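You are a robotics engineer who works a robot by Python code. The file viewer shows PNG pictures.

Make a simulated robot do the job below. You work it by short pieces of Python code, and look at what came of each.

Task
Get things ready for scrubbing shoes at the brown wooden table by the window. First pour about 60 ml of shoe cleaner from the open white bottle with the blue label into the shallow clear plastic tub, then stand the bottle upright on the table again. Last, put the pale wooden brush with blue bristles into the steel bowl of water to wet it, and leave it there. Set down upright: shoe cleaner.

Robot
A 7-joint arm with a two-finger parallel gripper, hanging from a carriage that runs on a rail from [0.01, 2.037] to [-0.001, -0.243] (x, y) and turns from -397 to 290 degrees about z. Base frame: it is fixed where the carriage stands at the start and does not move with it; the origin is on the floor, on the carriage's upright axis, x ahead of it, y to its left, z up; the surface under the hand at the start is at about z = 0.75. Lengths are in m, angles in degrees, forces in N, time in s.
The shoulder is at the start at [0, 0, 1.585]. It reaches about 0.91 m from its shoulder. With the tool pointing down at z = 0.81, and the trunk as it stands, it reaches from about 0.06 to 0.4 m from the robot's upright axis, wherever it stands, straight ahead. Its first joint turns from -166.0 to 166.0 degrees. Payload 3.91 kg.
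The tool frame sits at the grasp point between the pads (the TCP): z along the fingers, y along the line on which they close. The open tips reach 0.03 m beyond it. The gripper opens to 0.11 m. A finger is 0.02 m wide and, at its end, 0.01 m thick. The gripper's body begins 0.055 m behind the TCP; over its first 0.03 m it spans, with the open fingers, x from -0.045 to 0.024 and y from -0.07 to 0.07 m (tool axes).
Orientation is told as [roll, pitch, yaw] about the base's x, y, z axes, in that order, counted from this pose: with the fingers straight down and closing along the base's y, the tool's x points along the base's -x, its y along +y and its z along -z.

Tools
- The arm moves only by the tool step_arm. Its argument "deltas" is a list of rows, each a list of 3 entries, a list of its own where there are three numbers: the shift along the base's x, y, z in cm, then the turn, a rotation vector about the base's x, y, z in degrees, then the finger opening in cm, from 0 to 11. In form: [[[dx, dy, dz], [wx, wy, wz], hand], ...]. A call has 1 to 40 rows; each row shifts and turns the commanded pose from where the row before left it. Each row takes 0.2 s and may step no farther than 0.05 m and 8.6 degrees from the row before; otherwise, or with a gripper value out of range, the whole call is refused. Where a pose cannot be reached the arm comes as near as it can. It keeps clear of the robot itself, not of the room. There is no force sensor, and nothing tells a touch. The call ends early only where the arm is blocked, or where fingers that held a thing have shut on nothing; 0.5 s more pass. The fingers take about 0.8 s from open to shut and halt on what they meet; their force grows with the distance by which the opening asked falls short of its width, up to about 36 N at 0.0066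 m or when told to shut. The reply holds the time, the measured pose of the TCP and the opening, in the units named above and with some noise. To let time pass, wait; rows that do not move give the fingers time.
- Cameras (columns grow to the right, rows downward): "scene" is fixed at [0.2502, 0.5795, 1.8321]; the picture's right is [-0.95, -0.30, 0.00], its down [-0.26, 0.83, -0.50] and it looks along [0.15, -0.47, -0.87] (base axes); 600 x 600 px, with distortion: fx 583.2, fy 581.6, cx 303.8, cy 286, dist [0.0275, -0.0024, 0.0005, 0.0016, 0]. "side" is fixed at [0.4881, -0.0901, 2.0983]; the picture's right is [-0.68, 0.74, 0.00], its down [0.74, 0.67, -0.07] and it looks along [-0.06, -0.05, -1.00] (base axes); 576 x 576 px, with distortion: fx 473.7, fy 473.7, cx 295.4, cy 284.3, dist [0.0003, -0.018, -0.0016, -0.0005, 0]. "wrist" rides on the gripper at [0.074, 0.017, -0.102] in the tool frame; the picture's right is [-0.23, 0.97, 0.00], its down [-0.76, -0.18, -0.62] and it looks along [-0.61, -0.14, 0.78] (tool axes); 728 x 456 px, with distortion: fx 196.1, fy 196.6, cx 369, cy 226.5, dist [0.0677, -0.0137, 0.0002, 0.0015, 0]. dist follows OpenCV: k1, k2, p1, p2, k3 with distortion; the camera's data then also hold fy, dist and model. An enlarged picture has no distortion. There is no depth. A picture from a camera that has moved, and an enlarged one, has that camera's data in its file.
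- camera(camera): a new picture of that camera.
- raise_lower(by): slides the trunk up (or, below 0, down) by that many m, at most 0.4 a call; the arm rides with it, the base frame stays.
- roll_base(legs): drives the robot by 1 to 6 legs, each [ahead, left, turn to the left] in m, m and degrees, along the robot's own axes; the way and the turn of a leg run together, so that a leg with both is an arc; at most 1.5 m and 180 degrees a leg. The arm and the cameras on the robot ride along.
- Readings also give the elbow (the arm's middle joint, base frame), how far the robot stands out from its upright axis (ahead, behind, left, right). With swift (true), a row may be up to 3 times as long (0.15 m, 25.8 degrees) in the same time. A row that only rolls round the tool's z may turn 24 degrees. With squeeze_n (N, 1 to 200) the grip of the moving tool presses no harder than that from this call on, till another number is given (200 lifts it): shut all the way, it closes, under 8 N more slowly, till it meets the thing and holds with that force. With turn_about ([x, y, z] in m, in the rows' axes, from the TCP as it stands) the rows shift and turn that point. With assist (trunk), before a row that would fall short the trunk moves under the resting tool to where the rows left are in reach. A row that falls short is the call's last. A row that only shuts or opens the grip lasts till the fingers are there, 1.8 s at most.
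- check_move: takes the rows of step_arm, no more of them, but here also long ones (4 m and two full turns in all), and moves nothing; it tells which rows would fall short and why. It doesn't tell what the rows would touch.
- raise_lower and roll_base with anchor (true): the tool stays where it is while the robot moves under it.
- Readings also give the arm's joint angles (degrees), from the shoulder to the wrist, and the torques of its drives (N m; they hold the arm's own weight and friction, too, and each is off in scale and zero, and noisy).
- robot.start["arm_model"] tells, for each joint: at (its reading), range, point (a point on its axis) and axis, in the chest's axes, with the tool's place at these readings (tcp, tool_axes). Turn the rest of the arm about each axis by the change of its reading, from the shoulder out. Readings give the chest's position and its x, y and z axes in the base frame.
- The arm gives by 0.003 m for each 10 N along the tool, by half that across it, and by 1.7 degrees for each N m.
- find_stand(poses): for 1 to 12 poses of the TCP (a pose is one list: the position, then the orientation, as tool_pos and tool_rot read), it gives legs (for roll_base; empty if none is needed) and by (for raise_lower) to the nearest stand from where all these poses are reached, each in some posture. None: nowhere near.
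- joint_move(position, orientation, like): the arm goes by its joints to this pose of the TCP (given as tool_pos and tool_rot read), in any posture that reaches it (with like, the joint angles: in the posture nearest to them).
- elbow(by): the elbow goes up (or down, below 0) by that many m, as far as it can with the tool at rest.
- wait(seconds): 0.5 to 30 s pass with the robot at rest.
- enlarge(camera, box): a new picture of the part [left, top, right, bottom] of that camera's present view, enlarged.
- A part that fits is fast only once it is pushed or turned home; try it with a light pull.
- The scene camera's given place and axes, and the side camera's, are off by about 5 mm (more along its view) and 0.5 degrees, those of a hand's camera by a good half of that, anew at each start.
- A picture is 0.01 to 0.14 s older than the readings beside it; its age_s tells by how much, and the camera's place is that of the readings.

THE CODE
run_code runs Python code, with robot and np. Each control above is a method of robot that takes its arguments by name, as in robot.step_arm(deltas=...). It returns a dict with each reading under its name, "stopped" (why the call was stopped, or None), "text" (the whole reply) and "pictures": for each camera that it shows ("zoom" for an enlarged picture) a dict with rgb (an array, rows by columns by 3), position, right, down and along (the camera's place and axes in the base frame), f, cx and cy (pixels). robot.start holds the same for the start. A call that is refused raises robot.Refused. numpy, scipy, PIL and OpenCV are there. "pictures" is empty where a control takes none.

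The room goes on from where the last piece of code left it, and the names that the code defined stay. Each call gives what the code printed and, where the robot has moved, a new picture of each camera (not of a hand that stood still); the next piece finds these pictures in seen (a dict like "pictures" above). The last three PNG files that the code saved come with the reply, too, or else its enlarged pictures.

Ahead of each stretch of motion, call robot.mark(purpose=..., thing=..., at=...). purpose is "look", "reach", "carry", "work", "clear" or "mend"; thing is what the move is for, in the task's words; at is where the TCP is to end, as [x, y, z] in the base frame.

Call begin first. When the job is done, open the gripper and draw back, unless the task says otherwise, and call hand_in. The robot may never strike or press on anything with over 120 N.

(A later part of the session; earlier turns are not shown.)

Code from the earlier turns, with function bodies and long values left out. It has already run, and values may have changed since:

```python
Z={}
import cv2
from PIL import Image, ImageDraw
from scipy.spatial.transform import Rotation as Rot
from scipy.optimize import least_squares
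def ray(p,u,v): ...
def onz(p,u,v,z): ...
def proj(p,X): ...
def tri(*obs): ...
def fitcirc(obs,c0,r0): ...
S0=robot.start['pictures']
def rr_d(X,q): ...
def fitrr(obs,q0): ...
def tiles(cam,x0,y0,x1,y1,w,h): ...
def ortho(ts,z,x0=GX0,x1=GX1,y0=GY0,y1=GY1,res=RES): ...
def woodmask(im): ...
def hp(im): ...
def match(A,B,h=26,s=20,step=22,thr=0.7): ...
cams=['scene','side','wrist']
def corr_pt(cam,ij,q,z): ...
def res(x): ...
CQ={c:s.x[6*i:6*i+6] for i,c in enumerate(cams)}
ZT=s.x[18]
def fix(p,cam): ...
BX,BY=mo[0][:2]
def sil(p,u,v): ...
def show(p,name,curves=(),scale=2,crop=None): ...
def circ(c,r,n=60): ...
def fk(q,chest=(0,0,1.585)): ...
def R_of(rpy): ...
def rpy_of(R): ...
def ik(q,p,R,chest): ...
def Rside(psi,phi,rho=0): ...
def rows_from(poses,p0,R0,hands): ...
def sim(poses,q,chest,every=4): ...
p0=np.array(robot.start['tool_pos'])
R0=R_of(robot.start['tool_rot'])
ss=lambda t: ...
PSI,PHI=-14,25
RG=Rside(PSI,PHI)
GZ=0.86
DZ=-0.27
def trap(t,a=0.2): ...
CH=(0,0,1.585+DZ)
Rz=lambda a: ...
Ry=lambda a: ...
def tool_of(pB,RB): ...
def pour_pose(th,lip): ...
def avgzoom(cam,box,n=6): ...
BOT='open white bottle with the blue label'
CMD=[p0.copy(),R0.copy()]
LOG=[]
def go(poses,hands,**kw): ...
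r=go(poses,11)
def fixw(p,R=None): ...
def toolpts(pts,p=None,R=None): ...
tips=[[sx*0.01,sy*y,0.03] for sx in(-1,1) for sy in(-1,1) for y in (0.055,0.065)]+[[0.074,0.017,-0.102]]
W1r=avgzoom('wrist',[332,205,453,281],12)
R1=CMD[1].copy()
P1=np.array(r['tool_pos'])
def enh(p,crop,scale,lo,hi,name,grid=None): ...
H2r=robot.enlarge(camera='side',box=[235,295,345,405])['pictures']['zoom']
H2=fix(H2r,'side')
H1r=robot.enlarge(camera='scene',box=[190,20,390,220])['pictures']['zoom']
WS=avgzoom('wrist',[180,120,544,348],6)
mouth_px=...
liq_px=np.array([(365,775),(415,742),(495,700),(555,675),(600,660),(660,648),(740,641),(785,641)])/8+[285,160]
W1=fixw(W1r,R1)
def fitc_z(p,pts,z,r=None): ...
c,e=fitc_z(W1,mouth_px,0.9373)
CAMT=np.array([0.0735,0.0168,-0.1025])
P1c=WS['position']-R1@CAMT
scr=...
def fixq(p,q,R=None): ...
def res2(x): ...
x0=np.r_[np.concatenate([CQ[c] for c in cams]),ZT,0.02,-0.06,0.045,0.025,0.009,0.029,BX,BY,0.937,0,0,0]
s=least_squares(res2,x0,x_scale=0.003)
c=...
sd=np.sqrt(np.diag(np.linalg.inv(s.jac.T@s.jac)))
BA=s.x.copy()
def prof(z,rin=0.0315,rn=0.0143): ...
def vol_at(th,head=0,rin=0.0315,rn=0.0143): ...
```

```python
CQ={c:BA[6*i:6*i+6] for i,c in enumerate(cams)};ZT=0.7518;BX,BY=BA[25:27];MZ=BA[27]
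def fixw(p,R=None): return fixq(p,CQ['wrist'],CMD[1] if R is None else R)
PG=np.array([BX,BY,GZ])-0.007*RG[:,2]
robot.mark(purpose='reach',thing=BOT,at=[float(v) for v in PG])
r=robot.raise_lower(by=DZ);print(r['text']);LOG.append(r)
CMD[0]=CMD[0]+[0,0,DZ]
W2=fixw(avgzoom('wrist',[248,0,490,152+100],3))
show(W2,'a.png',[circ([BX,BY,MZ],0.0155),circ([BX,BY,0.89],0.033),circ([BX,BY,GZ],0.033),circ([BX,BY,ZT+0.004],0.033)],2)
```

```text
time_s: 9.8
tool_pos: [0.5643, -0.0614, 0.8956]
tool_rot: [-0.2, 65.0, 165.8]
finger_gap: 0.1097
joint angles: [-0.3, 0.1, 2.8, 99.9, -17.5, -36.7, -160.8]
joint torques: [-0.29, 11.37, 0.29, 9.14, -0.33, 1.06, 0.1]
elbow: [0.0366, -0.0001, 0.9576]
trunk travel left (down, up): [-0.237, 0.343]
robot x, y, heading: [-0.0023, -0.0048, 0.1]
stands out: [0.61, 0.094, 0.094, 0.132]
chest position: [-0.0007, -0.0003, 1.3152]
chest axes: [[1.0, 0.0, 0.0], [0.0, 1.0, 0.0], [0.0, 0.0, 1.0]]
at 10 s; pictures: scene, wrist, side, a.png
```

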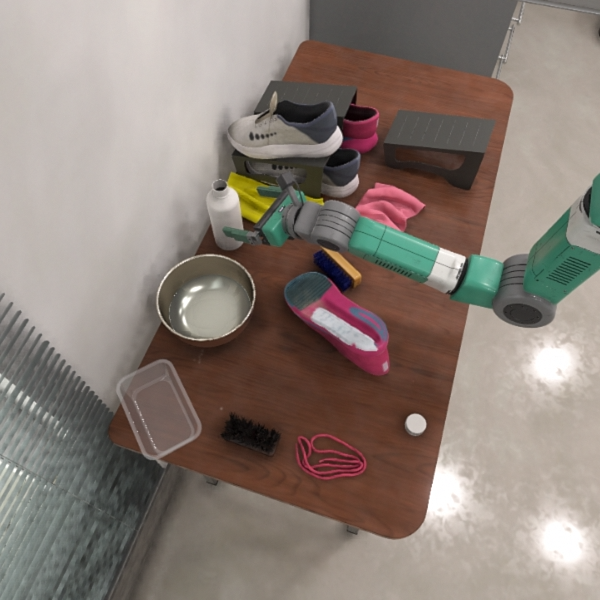

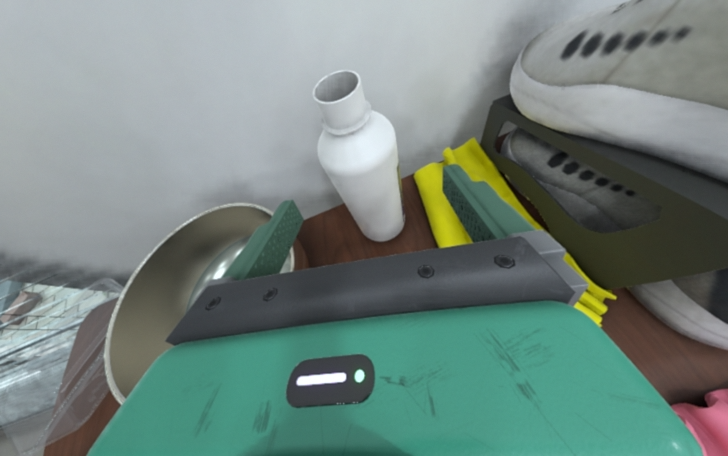

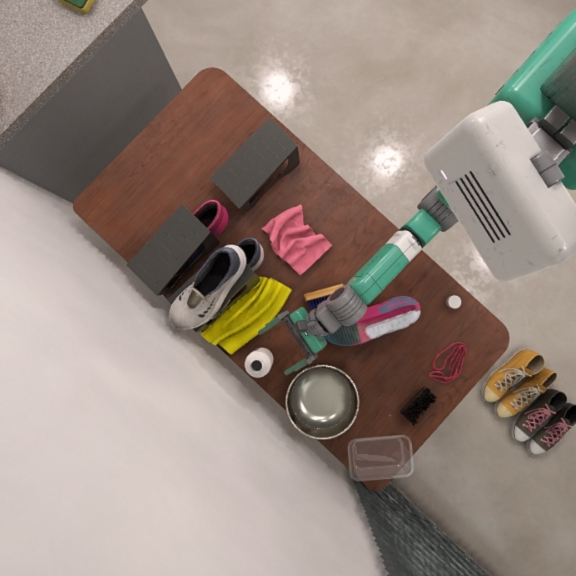

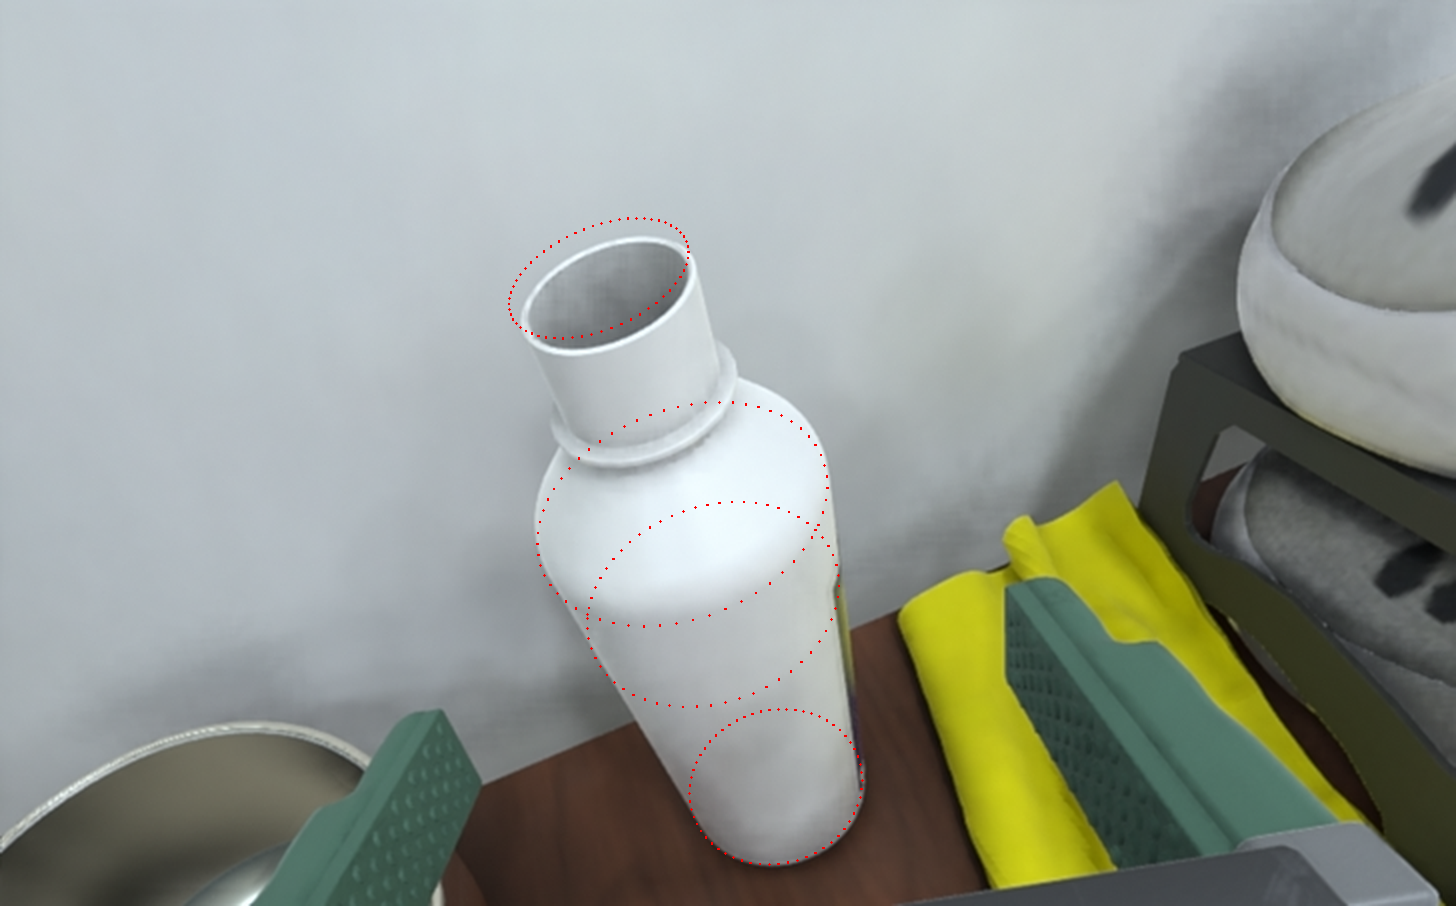

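```python
W1=fixw(W1r,R1)
m2=np.array([(640,238),(590,250),(545,282),(524,320),(540,346),(580,353),(630,340),(675,306),(694,268),(678,244)])/2
mo=fitcirc([(W1,mouth_px),(W2,m2)],[BX,BY,0.936],0.015);print(mo)
BX,BY=(np.array([BX,BY])+mo[0][:2])/2
for uv in [(534,520),(545,575),(585,635),(640,722),(690,810),(828,460),(838,560),(852,660),(865,780),(555,450),(750,378),(800,410),(553,412),(716,338)]: print(uv,sil(W2,uv[0]/2,uv[1]/2))
CMD[0]=CMD[0]+np.array([0.0013,-0.0007,0.0008])
PG=np.array([BX,BY,GZ])-0.007*RG[:,2]
robot.mark(purpose='reach',thing=BOT,at=[float(v) for v in PG])
a=CMD[0].copy();n=7
ps=[(a+(PG-a)*trap(i/n,0.35),RG) for i in range(1,n+1)]+[(PG,RG)]
r=go(ps,[11,10.5,10,9.5,9,8.5,8,0],squeeze_n=28)
W3=fixw(avgzoom('wrist',[200,0,480,175],3));Image.fromarray(W3['rgb']).save('a.png')
```

```text
(array([ 0.6366, -0.0763,  0.9345,  0.0149]), np.float64(0.0009313726221954338))
(534, 520) (0.0291, 0.9038)
(545, 575) (0.033, 0.8914)
(585, 635) (0.0324, 0.87)
(640, 722) (0.0318, 0.8293)
(690, 810) (0.0327, 0.7704)
(828, 460) (0.0337, 0.8936)
(838, 560) (0.0334, 0.8646)
(852, 660) (0.0341, 0.8243)
(865, 780) (0.034, 0.7486)
(555, 450) (0.0189, 0.9138)
(750, 378) (0.0211, 0.9135)
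(800, 410) (0.0295, 0.9055)
(553, 412) (0.0162, 0.9205)
(716, 338) (0.0166, 0.9222)
time_s: 12.1
tool_pos: [0.6297, -0.0742, 0.8619]
tool_rot: [-0.1, 65.0, 165.8]
finger_gap: 0.064
joint angles: [0.9, 11.0, 3.5, 81.3, -19.1, -28.8, -159.5]
joint torques: [0.23, 15.18, 0.35, 9.08, -0.3, 0.81, 0.08]
elbow: [0.1022, -0.0041, 0.9717]
joints allow a turn about the tool's z of: [360.0, -10.0]
trunk travel left (down, up): [-0.237, 0.343]
robot x, y, heading: [-0.0023, -0.0048, 0.1]
stands out: [0.67, 0.094, 0.094, 0.124]
chest position: [-0.0007, -0.0002, 1.3151]
chest axes: [[1.0, 0.0, 0.0], [0.0, 1.0, 0.0001], [0.0, -0.0001, 1.0]]
stopped None | err mm [-0.1  0.4 -1.1] deg [ 0.04 -0.01 -0.11]
at 12 s; pictures: scene, wrist, side, a.png
```

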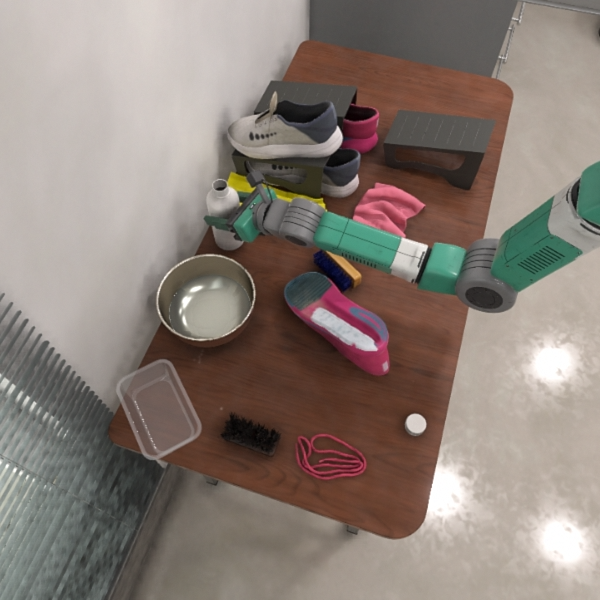

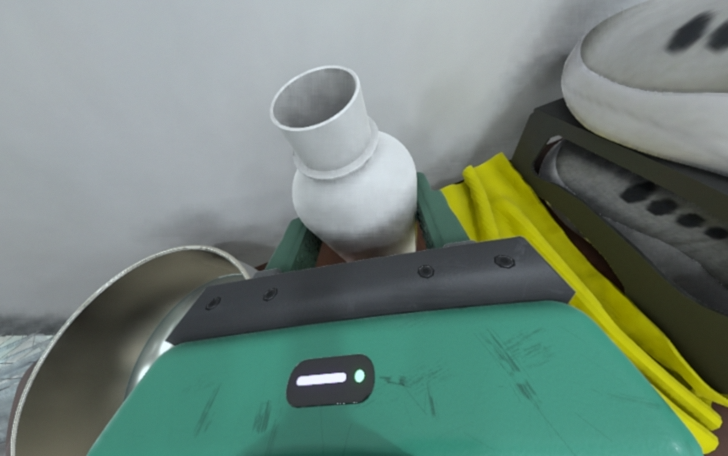

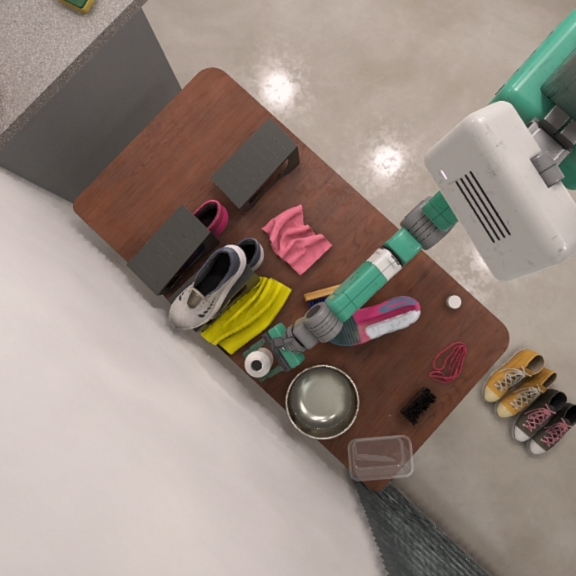

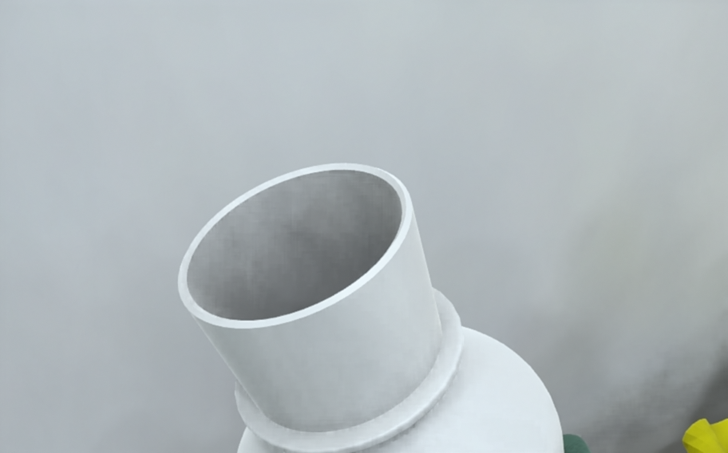

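```python
MBOX=[240,50,420,190]
def zoomw(box,n=4): return fixw(avgzoom('wrist',box,n))
G0=zoomw(MBOX,4);G0full=robot.camera(camera='wrist')['pictures']['wrist']
m3=np.array([(343,166),(290,176),(235,203),(197,240),(183,280),(200,312),(250,324),(310,310),(370,272),(402,232),(407,203),(385,175)])
mo=fitcirc([(W1,mouth_px),(W2,m2),(W3,m3)],[BX,BY,0.936],0.015);print(mo)
print(fitcirc([(W2,m2),(W3,m3)],[BX,BY,0.936],0.015))
HB=0.9345-ZT
F={k:fixq(p,CQ[{'s':'scene','t':'side','w':'wrist'}[k[0]]]) for k,p in Z.items()}
TUB=fitrr([(F['tt'],[(150,168),(280,158),(420,148),(460,162),(477,200),(484,280),(490,350),(478,385),(440,404),(300,415),(160,425),(122,411),(106,375),(93,220),(107,186)]),
 (F['st'],[(290,49),(200,92),(118,133),(88,172),(82,205),(150,372),(218,525),(250,548),(290,545),(390,492),(478,443),(507,395),(497,348),(425,200),(360,70),(325,46)])],[0.606,0.337,0.795,2.39,0.087,0.056,0.024])[0];print(TUB)
BOWL=fitcirc([(F['tbo'],[(290,67),(70,290),(510,290),(290,512)]),(F['sbo'],[(320,71),(52,310),(546,265),(280,502)])],[0.6,0.2,0.83],0.1)[0];print(BOWL)
RB0=Rz(PSI);pB0=np.array([BX,BY,ZT]);tB=RB0.T@(PG-pB0);RtB=RB0.T@RG
def boxpts(x,y,z,n=5): return np.array(np.meshgrid(np.linspace(*x,n),np.linspace(*y,n),np.linspace(*z,n))).reshape(3,-1).T
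sph=np.random.default_rng(0).normal(size=(200,3));sph/=np.linalg.norm(sph,axis=1)[:,None]
def handpts(g): return np.r_[boxpts((-.01,.01),(g/2,g/2+.011),(-.055,.03)),boxpts((-.01,.01),(-g/2,-g/2-.011),(-.055,.03)),boxpts((-.01,.01),(g/2,g/2+.016),(-.055,.005)),boxpts((-.01,.01),(-g/2,-g/2-.016),(-.055,.005)),boxpts((-.026,.026),(-.062,.062),(-.115,-.055)),boxpts((-.055,-.024),(-.04,.04),(-.135,-.065)),boxpts((.06,.105),(0,.04),(-.135,-.09)),sph*0.068+[0,0,-0.205]]
botp=np.concatenate([circ([0,0,z],0.033 if z<0.155 else 0.018,24) for z in np.linspace(0,HB,25)])
botT=(botp-tB)@RtB
def clear(P):
    def pr(d,z): return np.min(np.hypot(np.maximum(d,0),np.maximum(z,0))+np.minimum(np.maximum(d,z),0))
    def rr(q):
        cx,cy,z,a,hl,hw,r=q;c,s=np.cos(a),np.sin(a);d=P[:,:2]-[cx,cy]
        u=abs(d[:,0]*c+d[:,1]*s)-(hl-r);v=abs(-d[:,0]*s+d[:,1]*c)-(hw-r)
        return pr(np.hypot(np.maximum(u,0),np.maximum(v,0))+np.minimum(np.maximum(u,v),0)-r,P[:,2]-z)
    return dict(tub=rr(TUB),bowl=pr(np.hypot(*(P[:,:2]-BOWL[:2]).T)-BOWL[3],P[:,2]-BOWL[2]),bbrush=rr([0.43,0.33,0.80,0,0.06,0.032,0.005]),table=rr([0.393,-0.185,ZT,0,0.3,0.602,0.05]),wall=0.728-P[:,0].max())
BETA,DELTA=-66,-57
lipB=np.array([0.0145*np.cos(np.radians(BETA)),0.0145*np.sin(np.radians(BETA)),HB])
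dd=np.array([np.cos(np.radians(DELTA)),np.sin(np.radians(DELTA))])
LIPXY=TUB[:2]-0.010*dd
def lipz(th): return np.interp(th,[0,20,40,50,60,70,76,80,84,90],[1.05,1.02,0.96,0.925,0.89,0.862,0.851,0.845,0.840,0.836])
for th in (40,50,60,70,76,80,84,88):
    p,R=pour_pose(th,[*LIPXY,lipz(th)])
    print(th,p,{k:round(v,3) for k,v in clear(toolpts(handpts(0.064),p,R)).items()},{k:round(v,3) for k,v in clear(toolpts(botT,p,R)).items()})
def rrpts(q,n=120):
    cx,cy,z,a,hl,hw,r=q;pts=[]
    for k,(sx,sy) in enumerate([(1,1),(-1,1),(-1,-1),(1,-1)]):
        for t in np.linspace(0,np.pi/2,8): pts.append([sx*(hl-r)+r*np.cos(t+k*np.pi/2),sy*(hw-r)+r*np.sin(t+k*np.pi/2)])
    pts=np.array(pts+[pts[0]]);L=np.r_[0,np.cumsum(np.linalg.norm(np.diff(pts,axis=0),axis=1))];u=np.linspace(0,L[-1],n,endpoint=False)
    P=np.c_[np.interp(u,L,pts[:,0]),np.interp(u,L,pts[:,1]),np.zeros(n)]
    return P@Rz(np.degrees(a)).T+[cx,cy,z]
p,R=pour_pose(83,[*LIPXY,lipz(83)])
tonow=lambda X:(X-p)@R@RG.T+PG
show(fixw(G0full),'a.png',[tonow(rrpts(TUB,300)),tonow(rrpts([*TUB[:2],0.757,TUB[3],0.07,0.04,0.015],200)),tonow(np.c_[np.tile(LIPXY,(30,1)),np.linspace(0.755,0.84,30)])],1.5)
```

```text
(array([ 0.6362, -0.0764,  0.9355,  0.0149]), np.float64(0.0019994948063088436))
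(array([ 0.6359, -0.0768,  0.9356,  0.0149]), np.float64(0.0017450950847947878))
[0.6092 0.337  0.7974 2.3877 0.0867 0.0562 0.0245]
[0.6009 0.1154 0.8404 0.0956]
40 [0.5668 0.3918 0.9162] {'tub': np.float64(0.071), 'bowl': np.float64(0.134), 'bbrush': np.float64(0.097), 'table': np.float64(0.116), 'wall': np.float64(0.131)} {'tub': np.float64(0.024), 'bowl': np.float64(0.159), 'bbrush': np.float64(0.074), 'table': np.float64(0.058), 'wall': np.float64(0.11)}
50 [0.5631 0.3974 0.8921] {'tub': np.float64(0.043), 'bowl': np.float64(0.12), 'bbrush': np.float64(0.069), 'table': np.float64(0.089), 'wall': np.float64(0.137)} {'tub': np.float64(0.028), 'bowl': np.float64(0.149), 'bbrush': np.float64(0.075), 'table': np.float64(0.053), 'wall': np.float64(0.112)}
60 [0.5605 0.4014 0.869 ] {'tub': np.float64(0.019), 'bowl': np.float64(0.096), 'bbrush': np.float64(0.043), 'table': np.float64(0.064), 'wall': np.float64(0.137)} {'tub': np.float64(0.022), 'bowl': np.float64(0.138), 'bbrush': np.float64(0.071), 'table': np.float64(0.054), 'wall': np.float64(0.112)}
70 [0.5591 0.4035 0.8536] {'tub': np.float64(0.003), 'bowl': np.float64(0.064), 'bbrush': np.float64(0.025), 'table': np.float64(0.049), 'wall': np.float64(0.132)} {'tub': np.float64(0.015), 'bowl': np.float64(0.13), 'bbrush': np.float64(0.067), 'table': np.float64(0.054), 'wall': np.float64(0.111)}
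76 [0.5589 0.4039 0.8503] {'tub': np.float64(0.001), 'bowl': np.float64(0.049), 'bbrush': np.float64(0.02), 'table': np.float64(0.046), 'wall': np.float64(0.129)} {'tub': np.float64(0.014), 'bowl': np.float64(0.128), 'bbrush': np.float64(0.067), 'table': np.float64(0.056), 'wall': np.float64(0.111)}
80 [0.5589 0.4038 0.8494] {'tub': np.float64(0.0), 'bowl': np.float64(0.039), 'bbrush': np.float64(0.018), 'table': np.float64(0.046), 'wall': np.float64(0.128)} {'tub': np.float64(0.015), 'bowl': np.float64(0.127), 'bbrush': np.float64(0.067), 'table': np.float64(0.058), 'wall': np.float64(0.11)}
84 [0.5592 0.4034 0.8495] {'tub': np.float64(-0.0), 'bowl': np.float64(0.03), 'bbrush': np.float64(0.018), 'table': np.float64(0.046), 'wall': np.float64(0.126)} {'tub': np.float64(0.016), 'bowl': np.float64(0.127), 'bbrush': np.float64(0.067), 'table': np.float64(0.06), 'wall': np.float64(0.11)}
88 [0.5597 0.4027 0.8519] {'tub': np.float64(0.002), 'bowl': np.float64(0.024), 'bbrush': np.float64(0.02), 'table': np.float64(0.048), 'wall': np.float64(0.125)} {'tub': np.float64(0.019), 'bowl': np.float64(0.126), 'bbrush': np.float64(0.068), 'table': np.float64(0.064), 'wall': np.float64(0.11)}
at 12 s; pictures: a.png
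```

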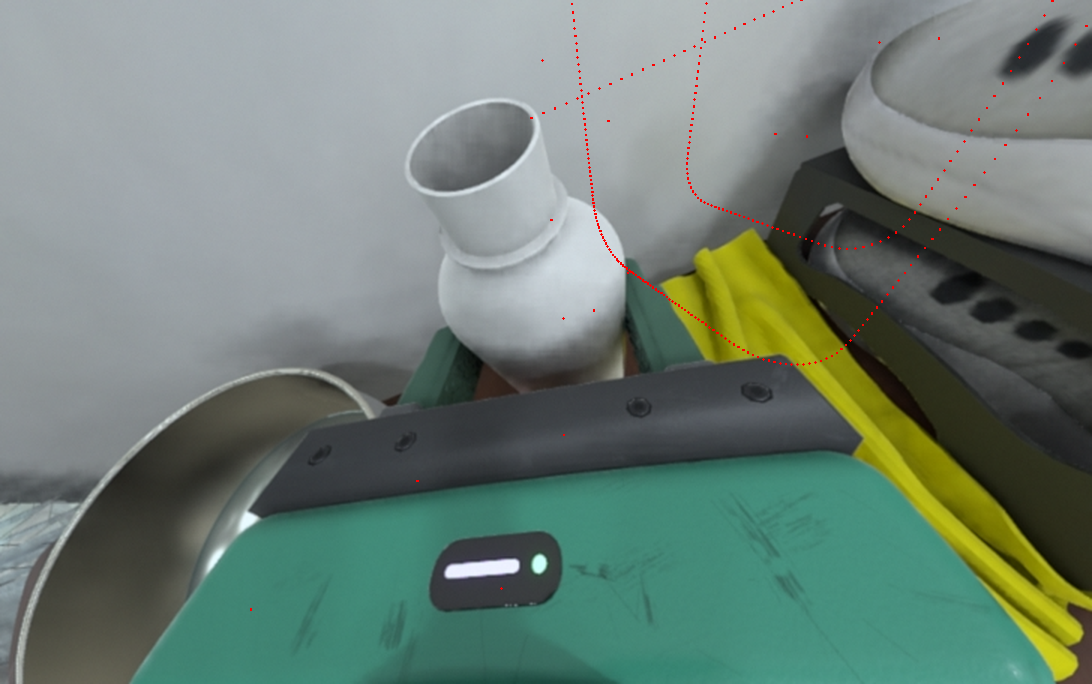

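```python
HB=0.9355-ZT
for BETA in (-55,-66,-78,-88):
  lipB=np.array([0.0145*np.cos(np.radians(BETA)),0.0145*np.sin(np.radians(BETA)),HB])
  for DELTA in (-45,-57,-70):
    dd=np.array([np.cos(np.radians(DELTA)),np.sin(np.radians(DELTA))]);o=[]
    for off in (0.0,0.012,0.024):
        for z in np.arange(0.825,0.9,0.002):
            p,R=pour_pose(83,[*(TUB[:2]-off*dd),z]);c=clear(toolpts(np.r_[handpts(0.064),botT],p,R))
            if c['tub']>0.012 and c['bowl']>0.02 and c['bbrush']>0.02: break
        o.append(round(z,3))
    print(BETA,DELTA,o)
```

```text
-55 -45 [np.float64(0.855), np.float64(0.855), np.float64(0.851)]
-55 -57 [np.float64(0.855), np.float64(0.855), np.float64(0.853)]
-55 -70 [np.float64(0.855), np.float64(0.855), np.float64(0.855)]
-66 -45 [np.float64(0.855), np.float64(0.855), np.float64(0.851)]
-66 -57 [np.float64(0.855), np.float64(0.855), np.float64(0.853)]
-66 -70 [np.float64(0.855), np.float64(0.855), np.float64(0.855)]
-78 -45 [np.float64(0.859), np.float64(0.861), np.float64(0.861)]
-78 -57 [np.float64(0.857), np.float64(0.859), np.float64(0.859)]
-78 -70 [np.float64(0.855), np.float64(0.855), np.float64(0.853)]
-88 -45 [np.float64(0.891), np.float64(0.883), np.float64(0.873)]
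-88 -57 [np.float64(0.871), np.float64(0.873), np.float64(0.873)]
-88 -70 [np.float64(0.871), np.float64(0.871), np.float64(0.871)]
at 12 s; pictures: none, as the robot has not moved
```

```python
from scipy.ndimage import gaussian_filter1d
from scipy.interpolate import PchipInterpolator
BETA,DELTA=-66,-55
lipB=np.array([0.0145*np.cos(np.radians(BETA)),0.0145*np.sin(np.radians(BETA)),HB])
dd=np.array([np.cos(np.radians(DELTA)),np.sin(np.radians(DELTA))]);LIPXY=TUB[:2]-0.012*dd
_lz=PchipInterpolator([0,20,40,50,60,68,76,80,90],[1.055,1.035,0.975,0.94,0.905,0.88,0.862,0.857,0.855])
lipz=lambda th:float(_lz(th))
def st(p,yaw,th): return np.array(p),Rz(DELTA)@Ry(th)@Rz(-DELTA)@Rz(yaw)@RtB
def seg(i,a,b,k=0.35): return trap((i-a)/(b-a),k)
TH=68
pe,_=pour_pose(TH,[*LIPXY,lipz(TH)])
ps=[]
for i in range(1,35):
    z=PG[2]+0.118*seg(i,0,8,0.45)+(pe[2]-PG[2]-0.118)*seg(i,20,34)
    xy=PG[:2]+(pe[:2]-PG[:2])*seg(i,4,25,0.33)
    ps.append(st([*xy,z],PSI+(DELTA-BETA-PSI)*seg(i,7,25),TH*seg(i,17,34)))
for i,(p,R) in enumerate(ps):
    if i%2: print(i,p,{k:round(float(v),3) for k,v in clear(toolpts(np.r_[handpts(0.064),botT],p,R)).items()})
rows=rows_from(ps,CMD[0],CMD[1],0);print(max(np.linalg.norm(x[0]) for x in rows),max(np.linalg.norm(x[1]) for x in rows))
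sim(ps,r['joint angles'],CH,5)
print(robot.check_move(deltas=rows)['text'])
```

```text
1 [ 0.6298 -0.0746  0.8779] {'tub': 0.263, 'bowl': 0.042, 'bbrush': 0.3, 'table': 0.015, 'wall': 0.057}
3 [ 0.6298 -0.0746  0.922 ] {'tub': 0.28, 'bowl': 0.066, 'bbrush': 0.321, 'table': 0.059, 'wall': 0.057}
5 [ 0.6282 -0.0648  0.9661] {'tub': 0.286, 'bowl': 0.058, 'bbrush': 0.337, 'table': 0.103, 'wall': 0.059}
7 [ 0.6237 -0.0354  0.981 ] {'tub': 0.261, 'bowl': 0.04, 'bbrush': 0.32, 'table': 0.118, 'wall': 0.064}
9 [0.616  0.0137 0.981 ] {'tub': 0.214, 'bowl': 0.029, 'bbrush': 0.282, 'table': 0.118, 'wall': 0.072}
11 [0.6058 0.0796 0.981 ] {'tub': 0.155, 'bowl': 0.029, 'bbrush': 0.231, 'table': 0.118, 'wall': 0.083}
13 [0.5952 0.1476 0.981 ] {'tub': 0.101, 'bowl': 0.029, 'bbrush': 0.172, 'table': 0.118, 'wall': 0.094}
15 [0.5846 0.2156 0.981 ] {'tub': 0.073, 'bowl': 0.029, 'bbrush': 0.122, 'table': 0.118, 'wall': 0.104}
17 [0.5741 0.2836 0.981 ] {'tub': 0.072, 'bowl': 0.051, 'bbrush': 0.091, 'table': 0.118, 'wall': 0.114}
19 [0.5649 0.3425 0.981 ] {'tub': 0.07, 'bowl': 0.113, 'bbrush': 0.083, 'table': 0.115, 'wall': 0.122}
21 [0.5588 0.3818 0.9759] {'tub': 0.062, 'bowl': 0.165, 'bbrush': 0.079, 'table': 0.108, 'wall': 0.125}
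23 [0.5557 0.4014 0.9608] {'tub': 0.048, 'bowl': 0.177, 'bbrush': 0.08, 'table': 0.093, 'wall': 0.124}
25 [0.5554 0.4039 0.9372] {'tub': 0.045, 'bowl': 0.16, 'bbrush': 0.082, 'table': 0.078, 'wall': 0.122}
27 [0.5554 0.4039 0.9125] {'tub': 0.049, 'bowl': 0.136, 'bbrush': 0.085, 'table': 0.072, 'wall': 0.119}
29 [0.5554 0.4039 0.8888] {'tub': 0.038, 'bowl': 0.115, 'bbrush': 0.062, 'table': 0.071, 'wall': 0.116}
31 [0.5554 0.4039 0.8737] {'tub': 0.023, 'bowl': 0.089, 'bbrush': 0.045, 'table': 0.067, 'wall': 0.115}
33 [0.5554 0.4039 0.8687] {'tub': 0.018, 'bowl': 0.081, 'bbrush': 0.039, 'table': 0.064, 'wall': 0.114}
3.4415566715564405 6.174819892291011
0 [   1.   11.    3.   82.  -19.  -29. -160.] 0.0 tcp [ 0.63  -0.075  0.867] elb [ 0.1  -0.    0.97] wr [ 0.45 -0.03  0.95]
5 [   1.   12.    2.   97.  -15.  -45. -165.] 0.0 tcp [ 0.628 -0.065  0.966] elb [ 0.11 -0.    0.98] wr [ 0.45 -0.02  1.05]
10 [  -8.   11.   -3.  101.  -26.  -52. -153.] 0.0 tcp [0.611 0.046 0.981] elb [0.1  0.02 0.97] wr [0.43 0.08 1.07]
15 [ -20.   14.  -11.   97.  -34.  -56. -142.] 0.0 tcp [0.585 0.216 0.981] elb [0.11 0.05 0.98] wr [0.4  0.22 1.07]
20 [ -29.   23.  -15.   87.  -29.  -57. -134.] 0.0 tcp [0.561 0.365 0.98 ] elb [0.14 0.09 1.  ] wr [0.39 0.33 1.08]
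25 [ -30.   23.  -11.   81.   -5.  -49. -128.] 0.0 tcp [0.555 0.404 0.937] elb [0.15 0.09 1.  ] wr [0.41 0.31 1.05]
30 [ -26.   23.   -8.   71.   25.  -38. -133.] 0.0 tcp [0.555 0.404 0.88 ] elb [0.15 0.08 1.  ] wr [0.44 0.27 0.99]
33 [ -25.   23.   -8.   68.   32.  -36. -136.] 0.0 tcp [0.555 0.404 0.869] elb [0.15 0.08 1.  ] wr [0.45 0.26 0.97]
every row is in reach
at 12 s; pictures: scene, wrist, side
```

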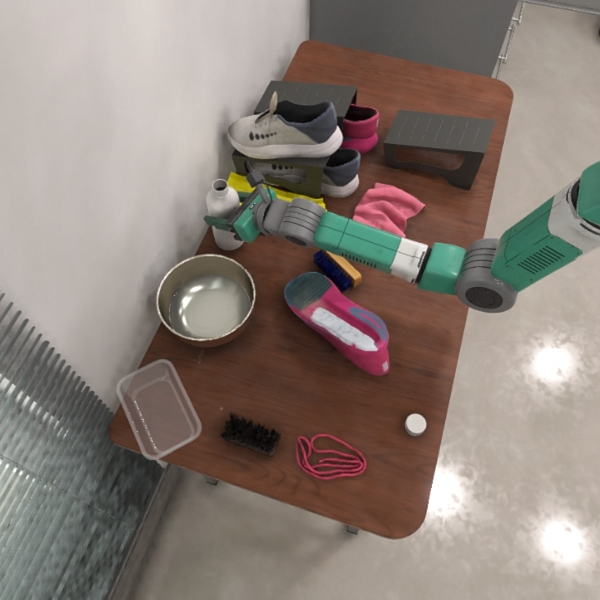

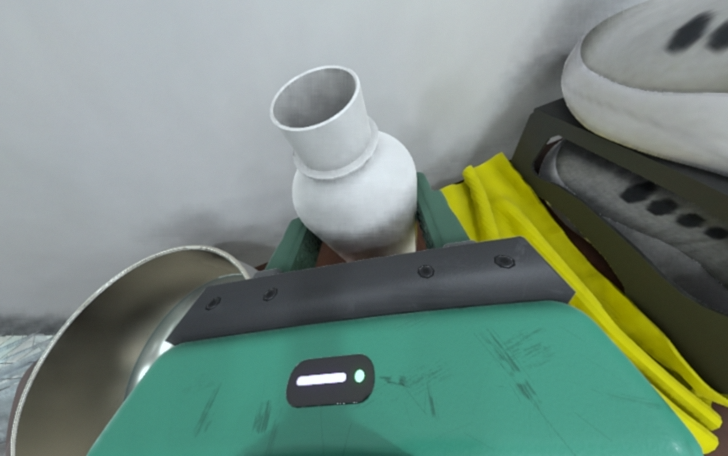

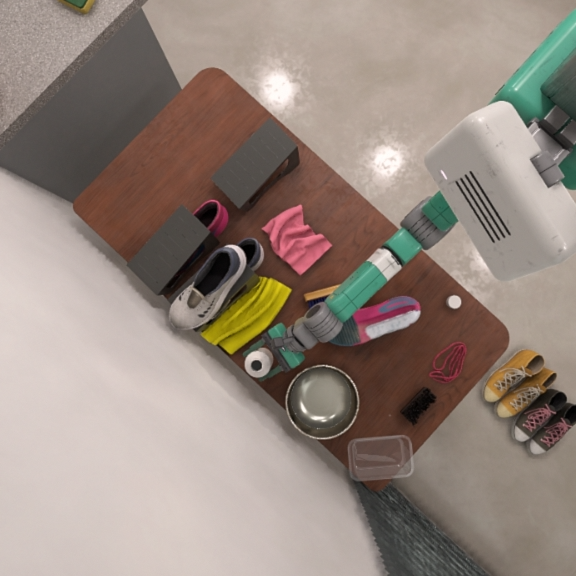

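```python
CARRY=ps
robot.mark(purpose='carry',thing=BOT,at=[float(v) for v in pe])
r=go(ps,0)
G1=zoomw(MBOX,4)
Image.fromarray(np.dstack([G0['rgb'][...,1],G1['rgb'][...,1],G1['rgb'][...,1]])).save('a.png')
TW={}
TW[68]=zoomw([370,0,728,224],4);Image.fromarray(TW[68]['rgb']).resize((1456,910),Image.LANCZOS).save('b.png')
```

```text
time_s: 19.4
tool_pos: [0.5563, 0.403, 0.8683]
tool_rot: [-59.3, 10.6, 148.2]
finger_gap: 0.0641
joint angles: [-24.5, 23.2, -9.1, 67.9, 32.4, -35.8, -136.1]
joint torques: [0.16, 21.05, 0.97, 10.6, 0.67, 1.2, 0.14]
elbow: [0.1559, 0.0786, 1.0037]
joints allow a turn about the tool's z of: [360.0, -220.0]
trunk travel left (down, up): [-0.237, 0.343]
robot x, y, heading: [-0.0023, -0.0048, 0.1]
stands out: [0.585, 0.094, 0.45, 0.111]
chest position: [-0.0008, -0.0005, 1.3151]
chest axes: [[1.0, 0.0, -0.0001], [0.0, 1.0, -0.0002], [0.0001, 0.0002, 1.0]]
stopped None | err mm [ 0.9 -0.9 -0.4] deg [-0.24 -0.12  0.06]
at 19 s; pictures: scene, wrist, side, a.png, b.png
```

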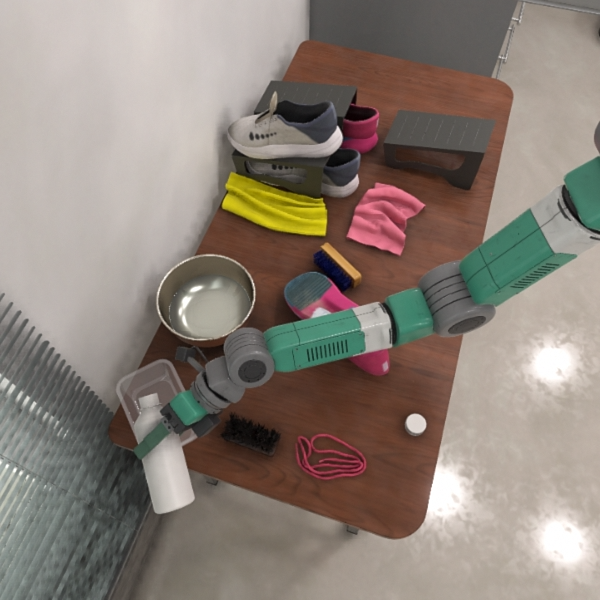

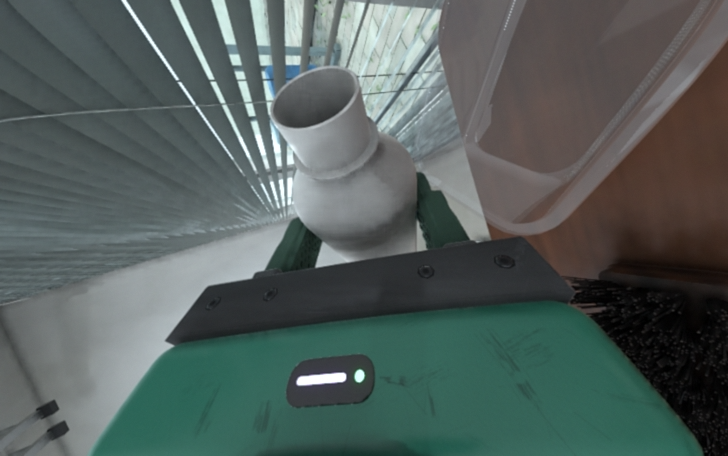

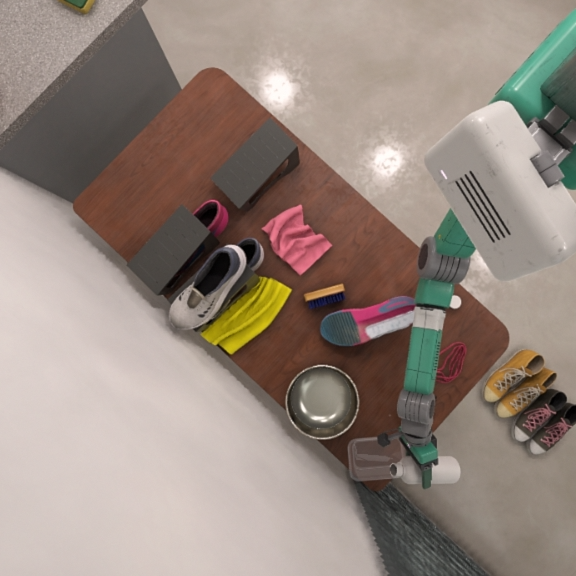

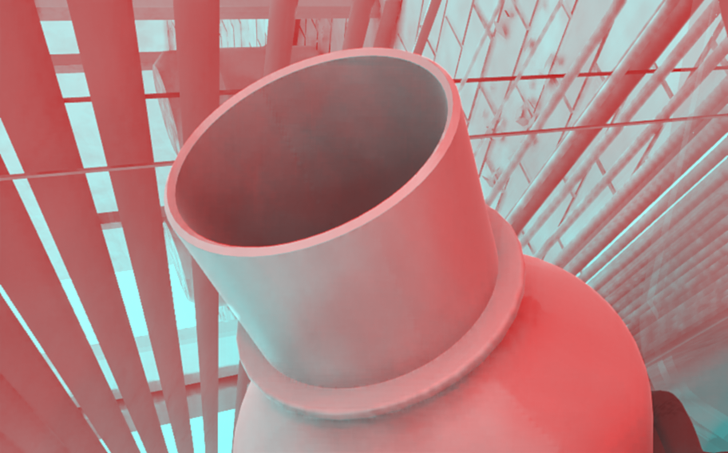

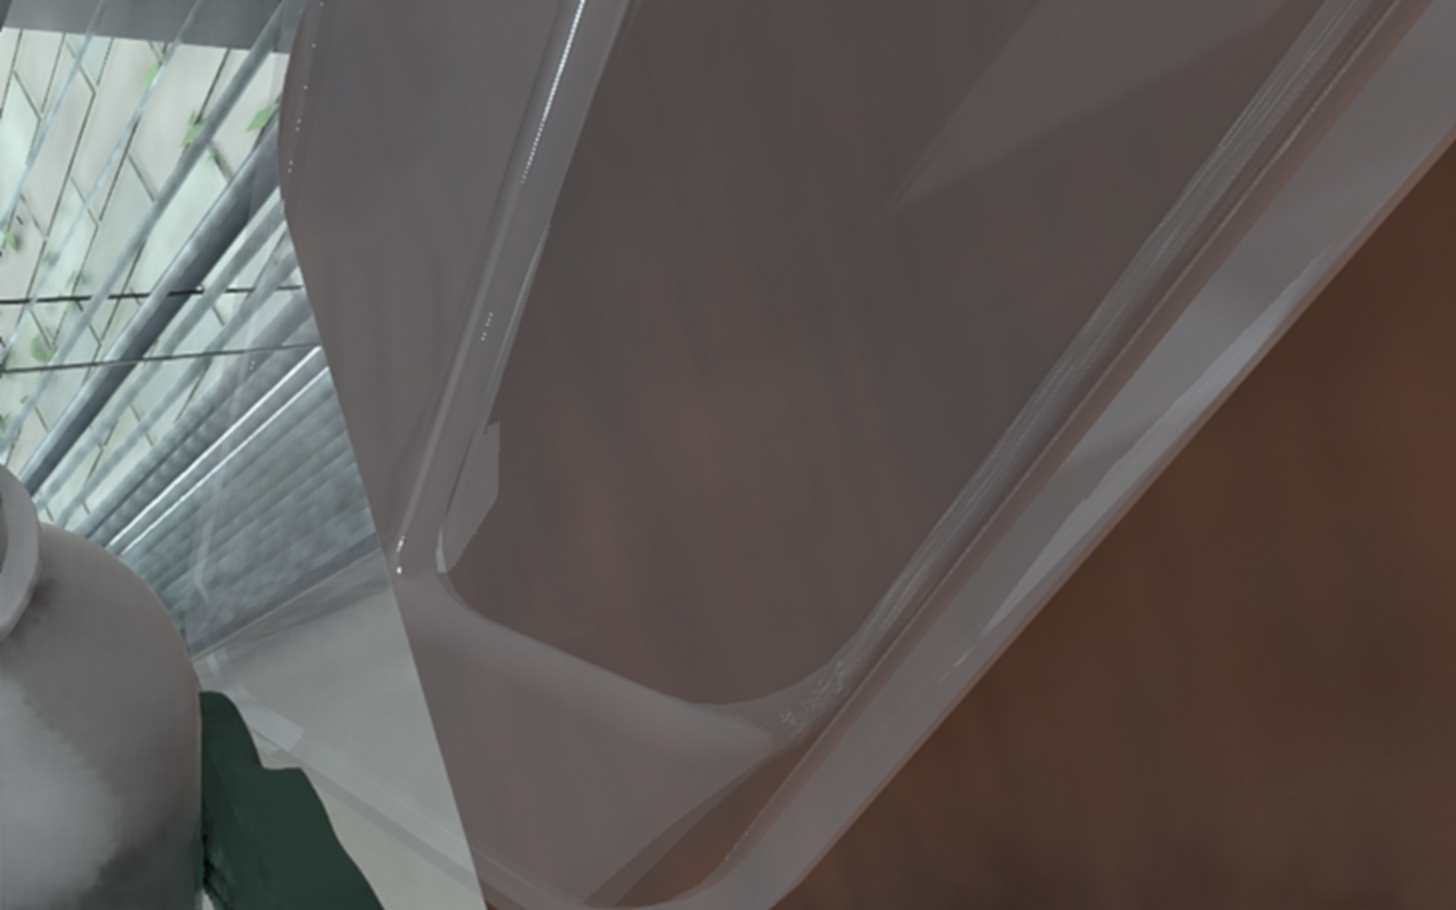

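```python
bT=RtB.T@np.array([0,0,1.])
def tilt_meas(r): return float(np.degrees(np.arccos((R_of(r['tool_rot'])@bT)[2])))
SN={}
def snap(key,n=4):
    d=dict(mouth=zoomw(MBOX,n),tub=zoomw([440,0,728,200],n),side=fixq(avgzoom('side',[332,410,428,506],n),CQ['side']),scene=fixq(avgzoom('scene',[108,358,210,460],n),CQ['scene']))
    SN[key]=d
    Image.fromarray(np.concatenate([d['mouth']['rgb'],d['tub']['rgb']],0)).save('a.png')
    Image.fromarray(np.concatenate([d['side']['rgb'],d['scene']['rgb'][:576]],1)).save('b.png')
    return d
def tilt_to(th,n,hold=0):
    global TH
    ps=[pour_pose(t,[*LIPXY,lipz(t)]) for t in [TH+(th-TH)*trap(i/n,0.4) for i in range(1,n+1)]]
    r=go(ps+[ps[-1]]*hold,0);TH=th;print('tilt',tilt_meas(r));return r
snap(68)
robot.mark(purpose='work',thing='pour shoe cleaner into the shallow clear plastic tub',at=[float(v) for v in pour_pose(85,[*LIPXY,lipz(85)])[0]])
r=tilt_to(77,6)
d=snap(77)
```

```text
time_s: 21.2
tool_pos: [0.5541, 0.4045, 0.8609]
tool_rot: [-62.9, 2.1, 147.7]
finger_gap: 0.0641
joint angles: [-25.3, 23.5, -5.7, 64.5, 45.1, -35.3, -142.1]
joint torques: [0.2, 20.53, 0.77, 10.44, 0.79, 1.05, 0.17]
elbow: [0.1565, 0.0772, 1.0045]
joints allow a turn about the tool's z of: [360.0, -240.0]
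trunk travel left (down, up): [-0.237, 0.343]
robot x, y, heading: [-0.0023, -0.0048, 0.1]
stands out: [0.585, 0.094, 0.448, 0.111]
chest position: [0.0003, -0.0003, 1.3155]
chest axes: [[1.0, 0.0, -0.0001], [0.0, 1.0, -0.0001], [0.0001, 0.0001, 1.0]]
stopped None | err mm [-0.8 -0.1  0.2] deg [-0.06  0.02 -0.03]
tilt 76.96167387813722
at 22 s; pictures: scene, wrist, side, a.png, b.png
```

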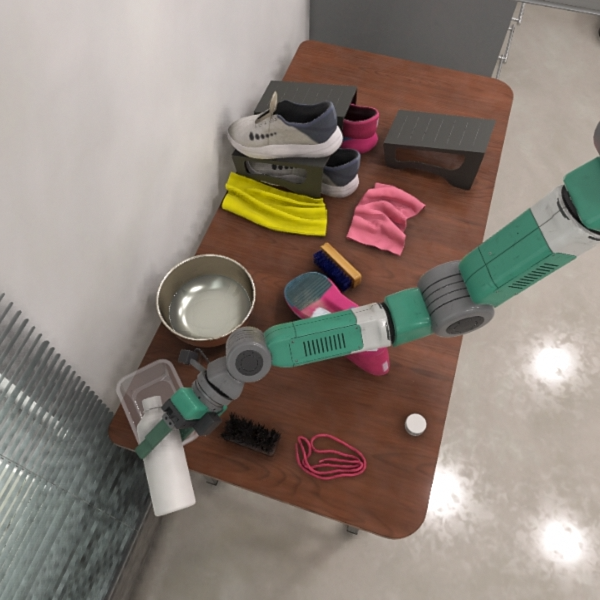

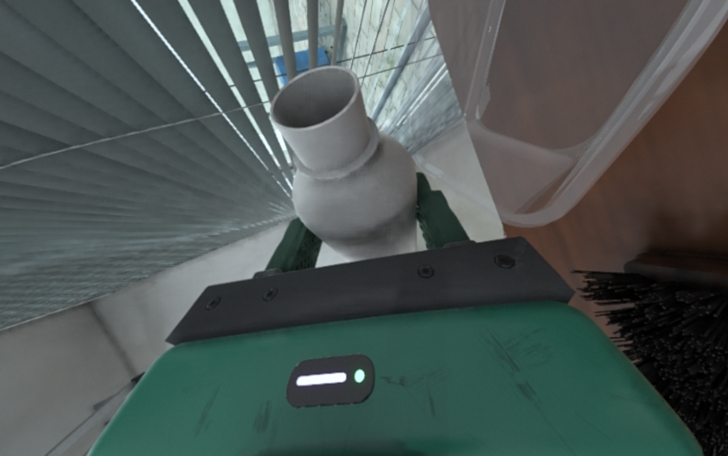

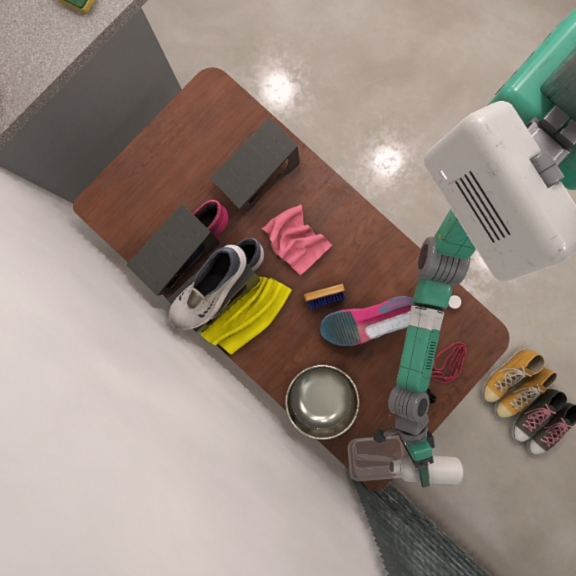

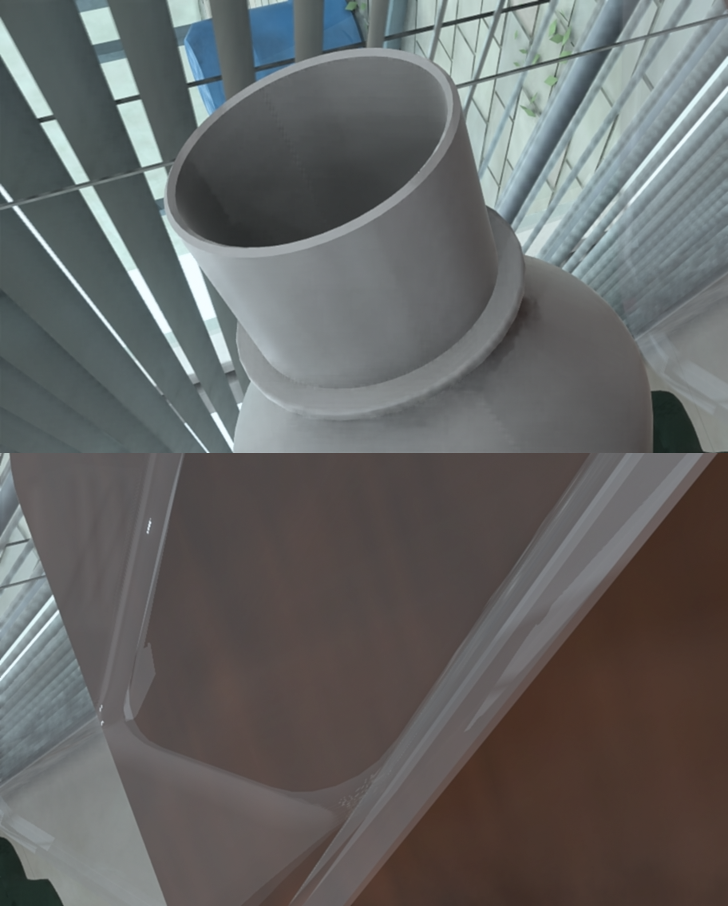

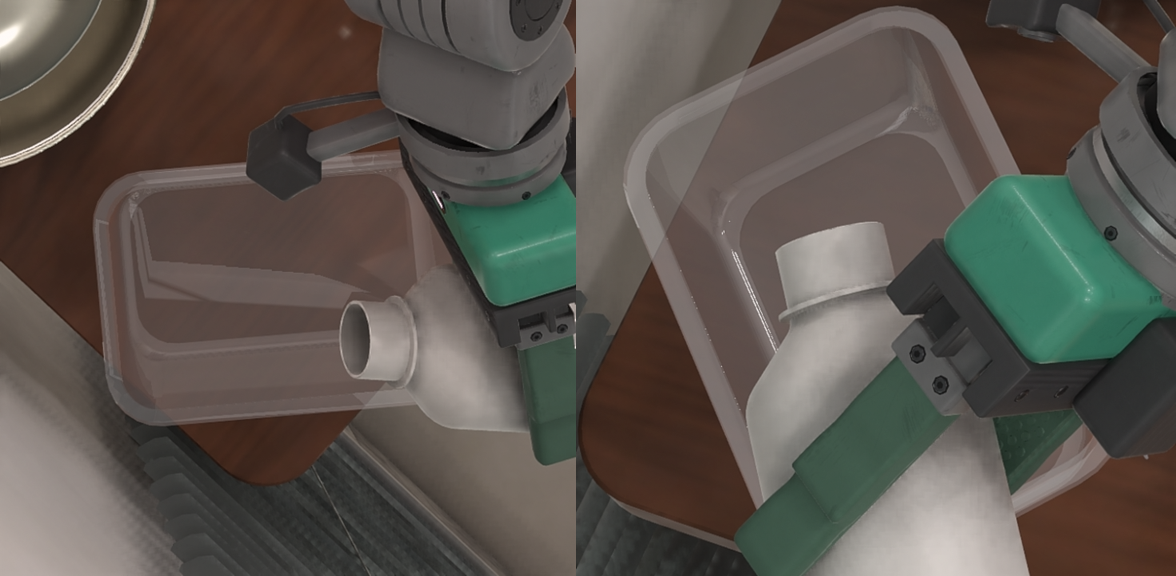

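```python
r=tilt_to(80.5,5)
d=snap(80.5)
enh(d['mouth'],(280,30,500,250),4,20,130,'c.png')
```

```text
time_s: 23.5
tool_pos: [0.5541, 0.4056, 0.8617]
tool_rot: [-64.4, -1.0, 147.7]
finger_gap: 0.0641
joint angles: [-25.0, 23.8, -5.5, 63.4, 49.9, -35.4, -143.9]
joint torques: [-0.27, 20.5, 0.94, 10.86, 0.83, 0.93, 0.12]
elbow: [0.1605, 0.0778, 1.0043]
joints allow a turn about the tool's z of: [360.0, -30.0]
trunk travel left (down, up): [-0.237, 0.343]
robot x, y, heading: [-0.0023, -0.0048, 0.1]
stands out: [0.587, 0.094, 0.447, 0.111]
chest position: [0.0002, -0.0003, 1.3155]
chest axes: [[1.0, 0.0, -0.0002], [0.0, 1.0, -0.0001], [0.0002, 0.0001, 1.0]]
stopped None | err mm [-0.9  1.2  0. ] deg [-0.01 -0.17 -0.02]
tilt 80.40037669325909
at 24 s; pictures: scene, wrist, side, a.png, b.png, c.png
```

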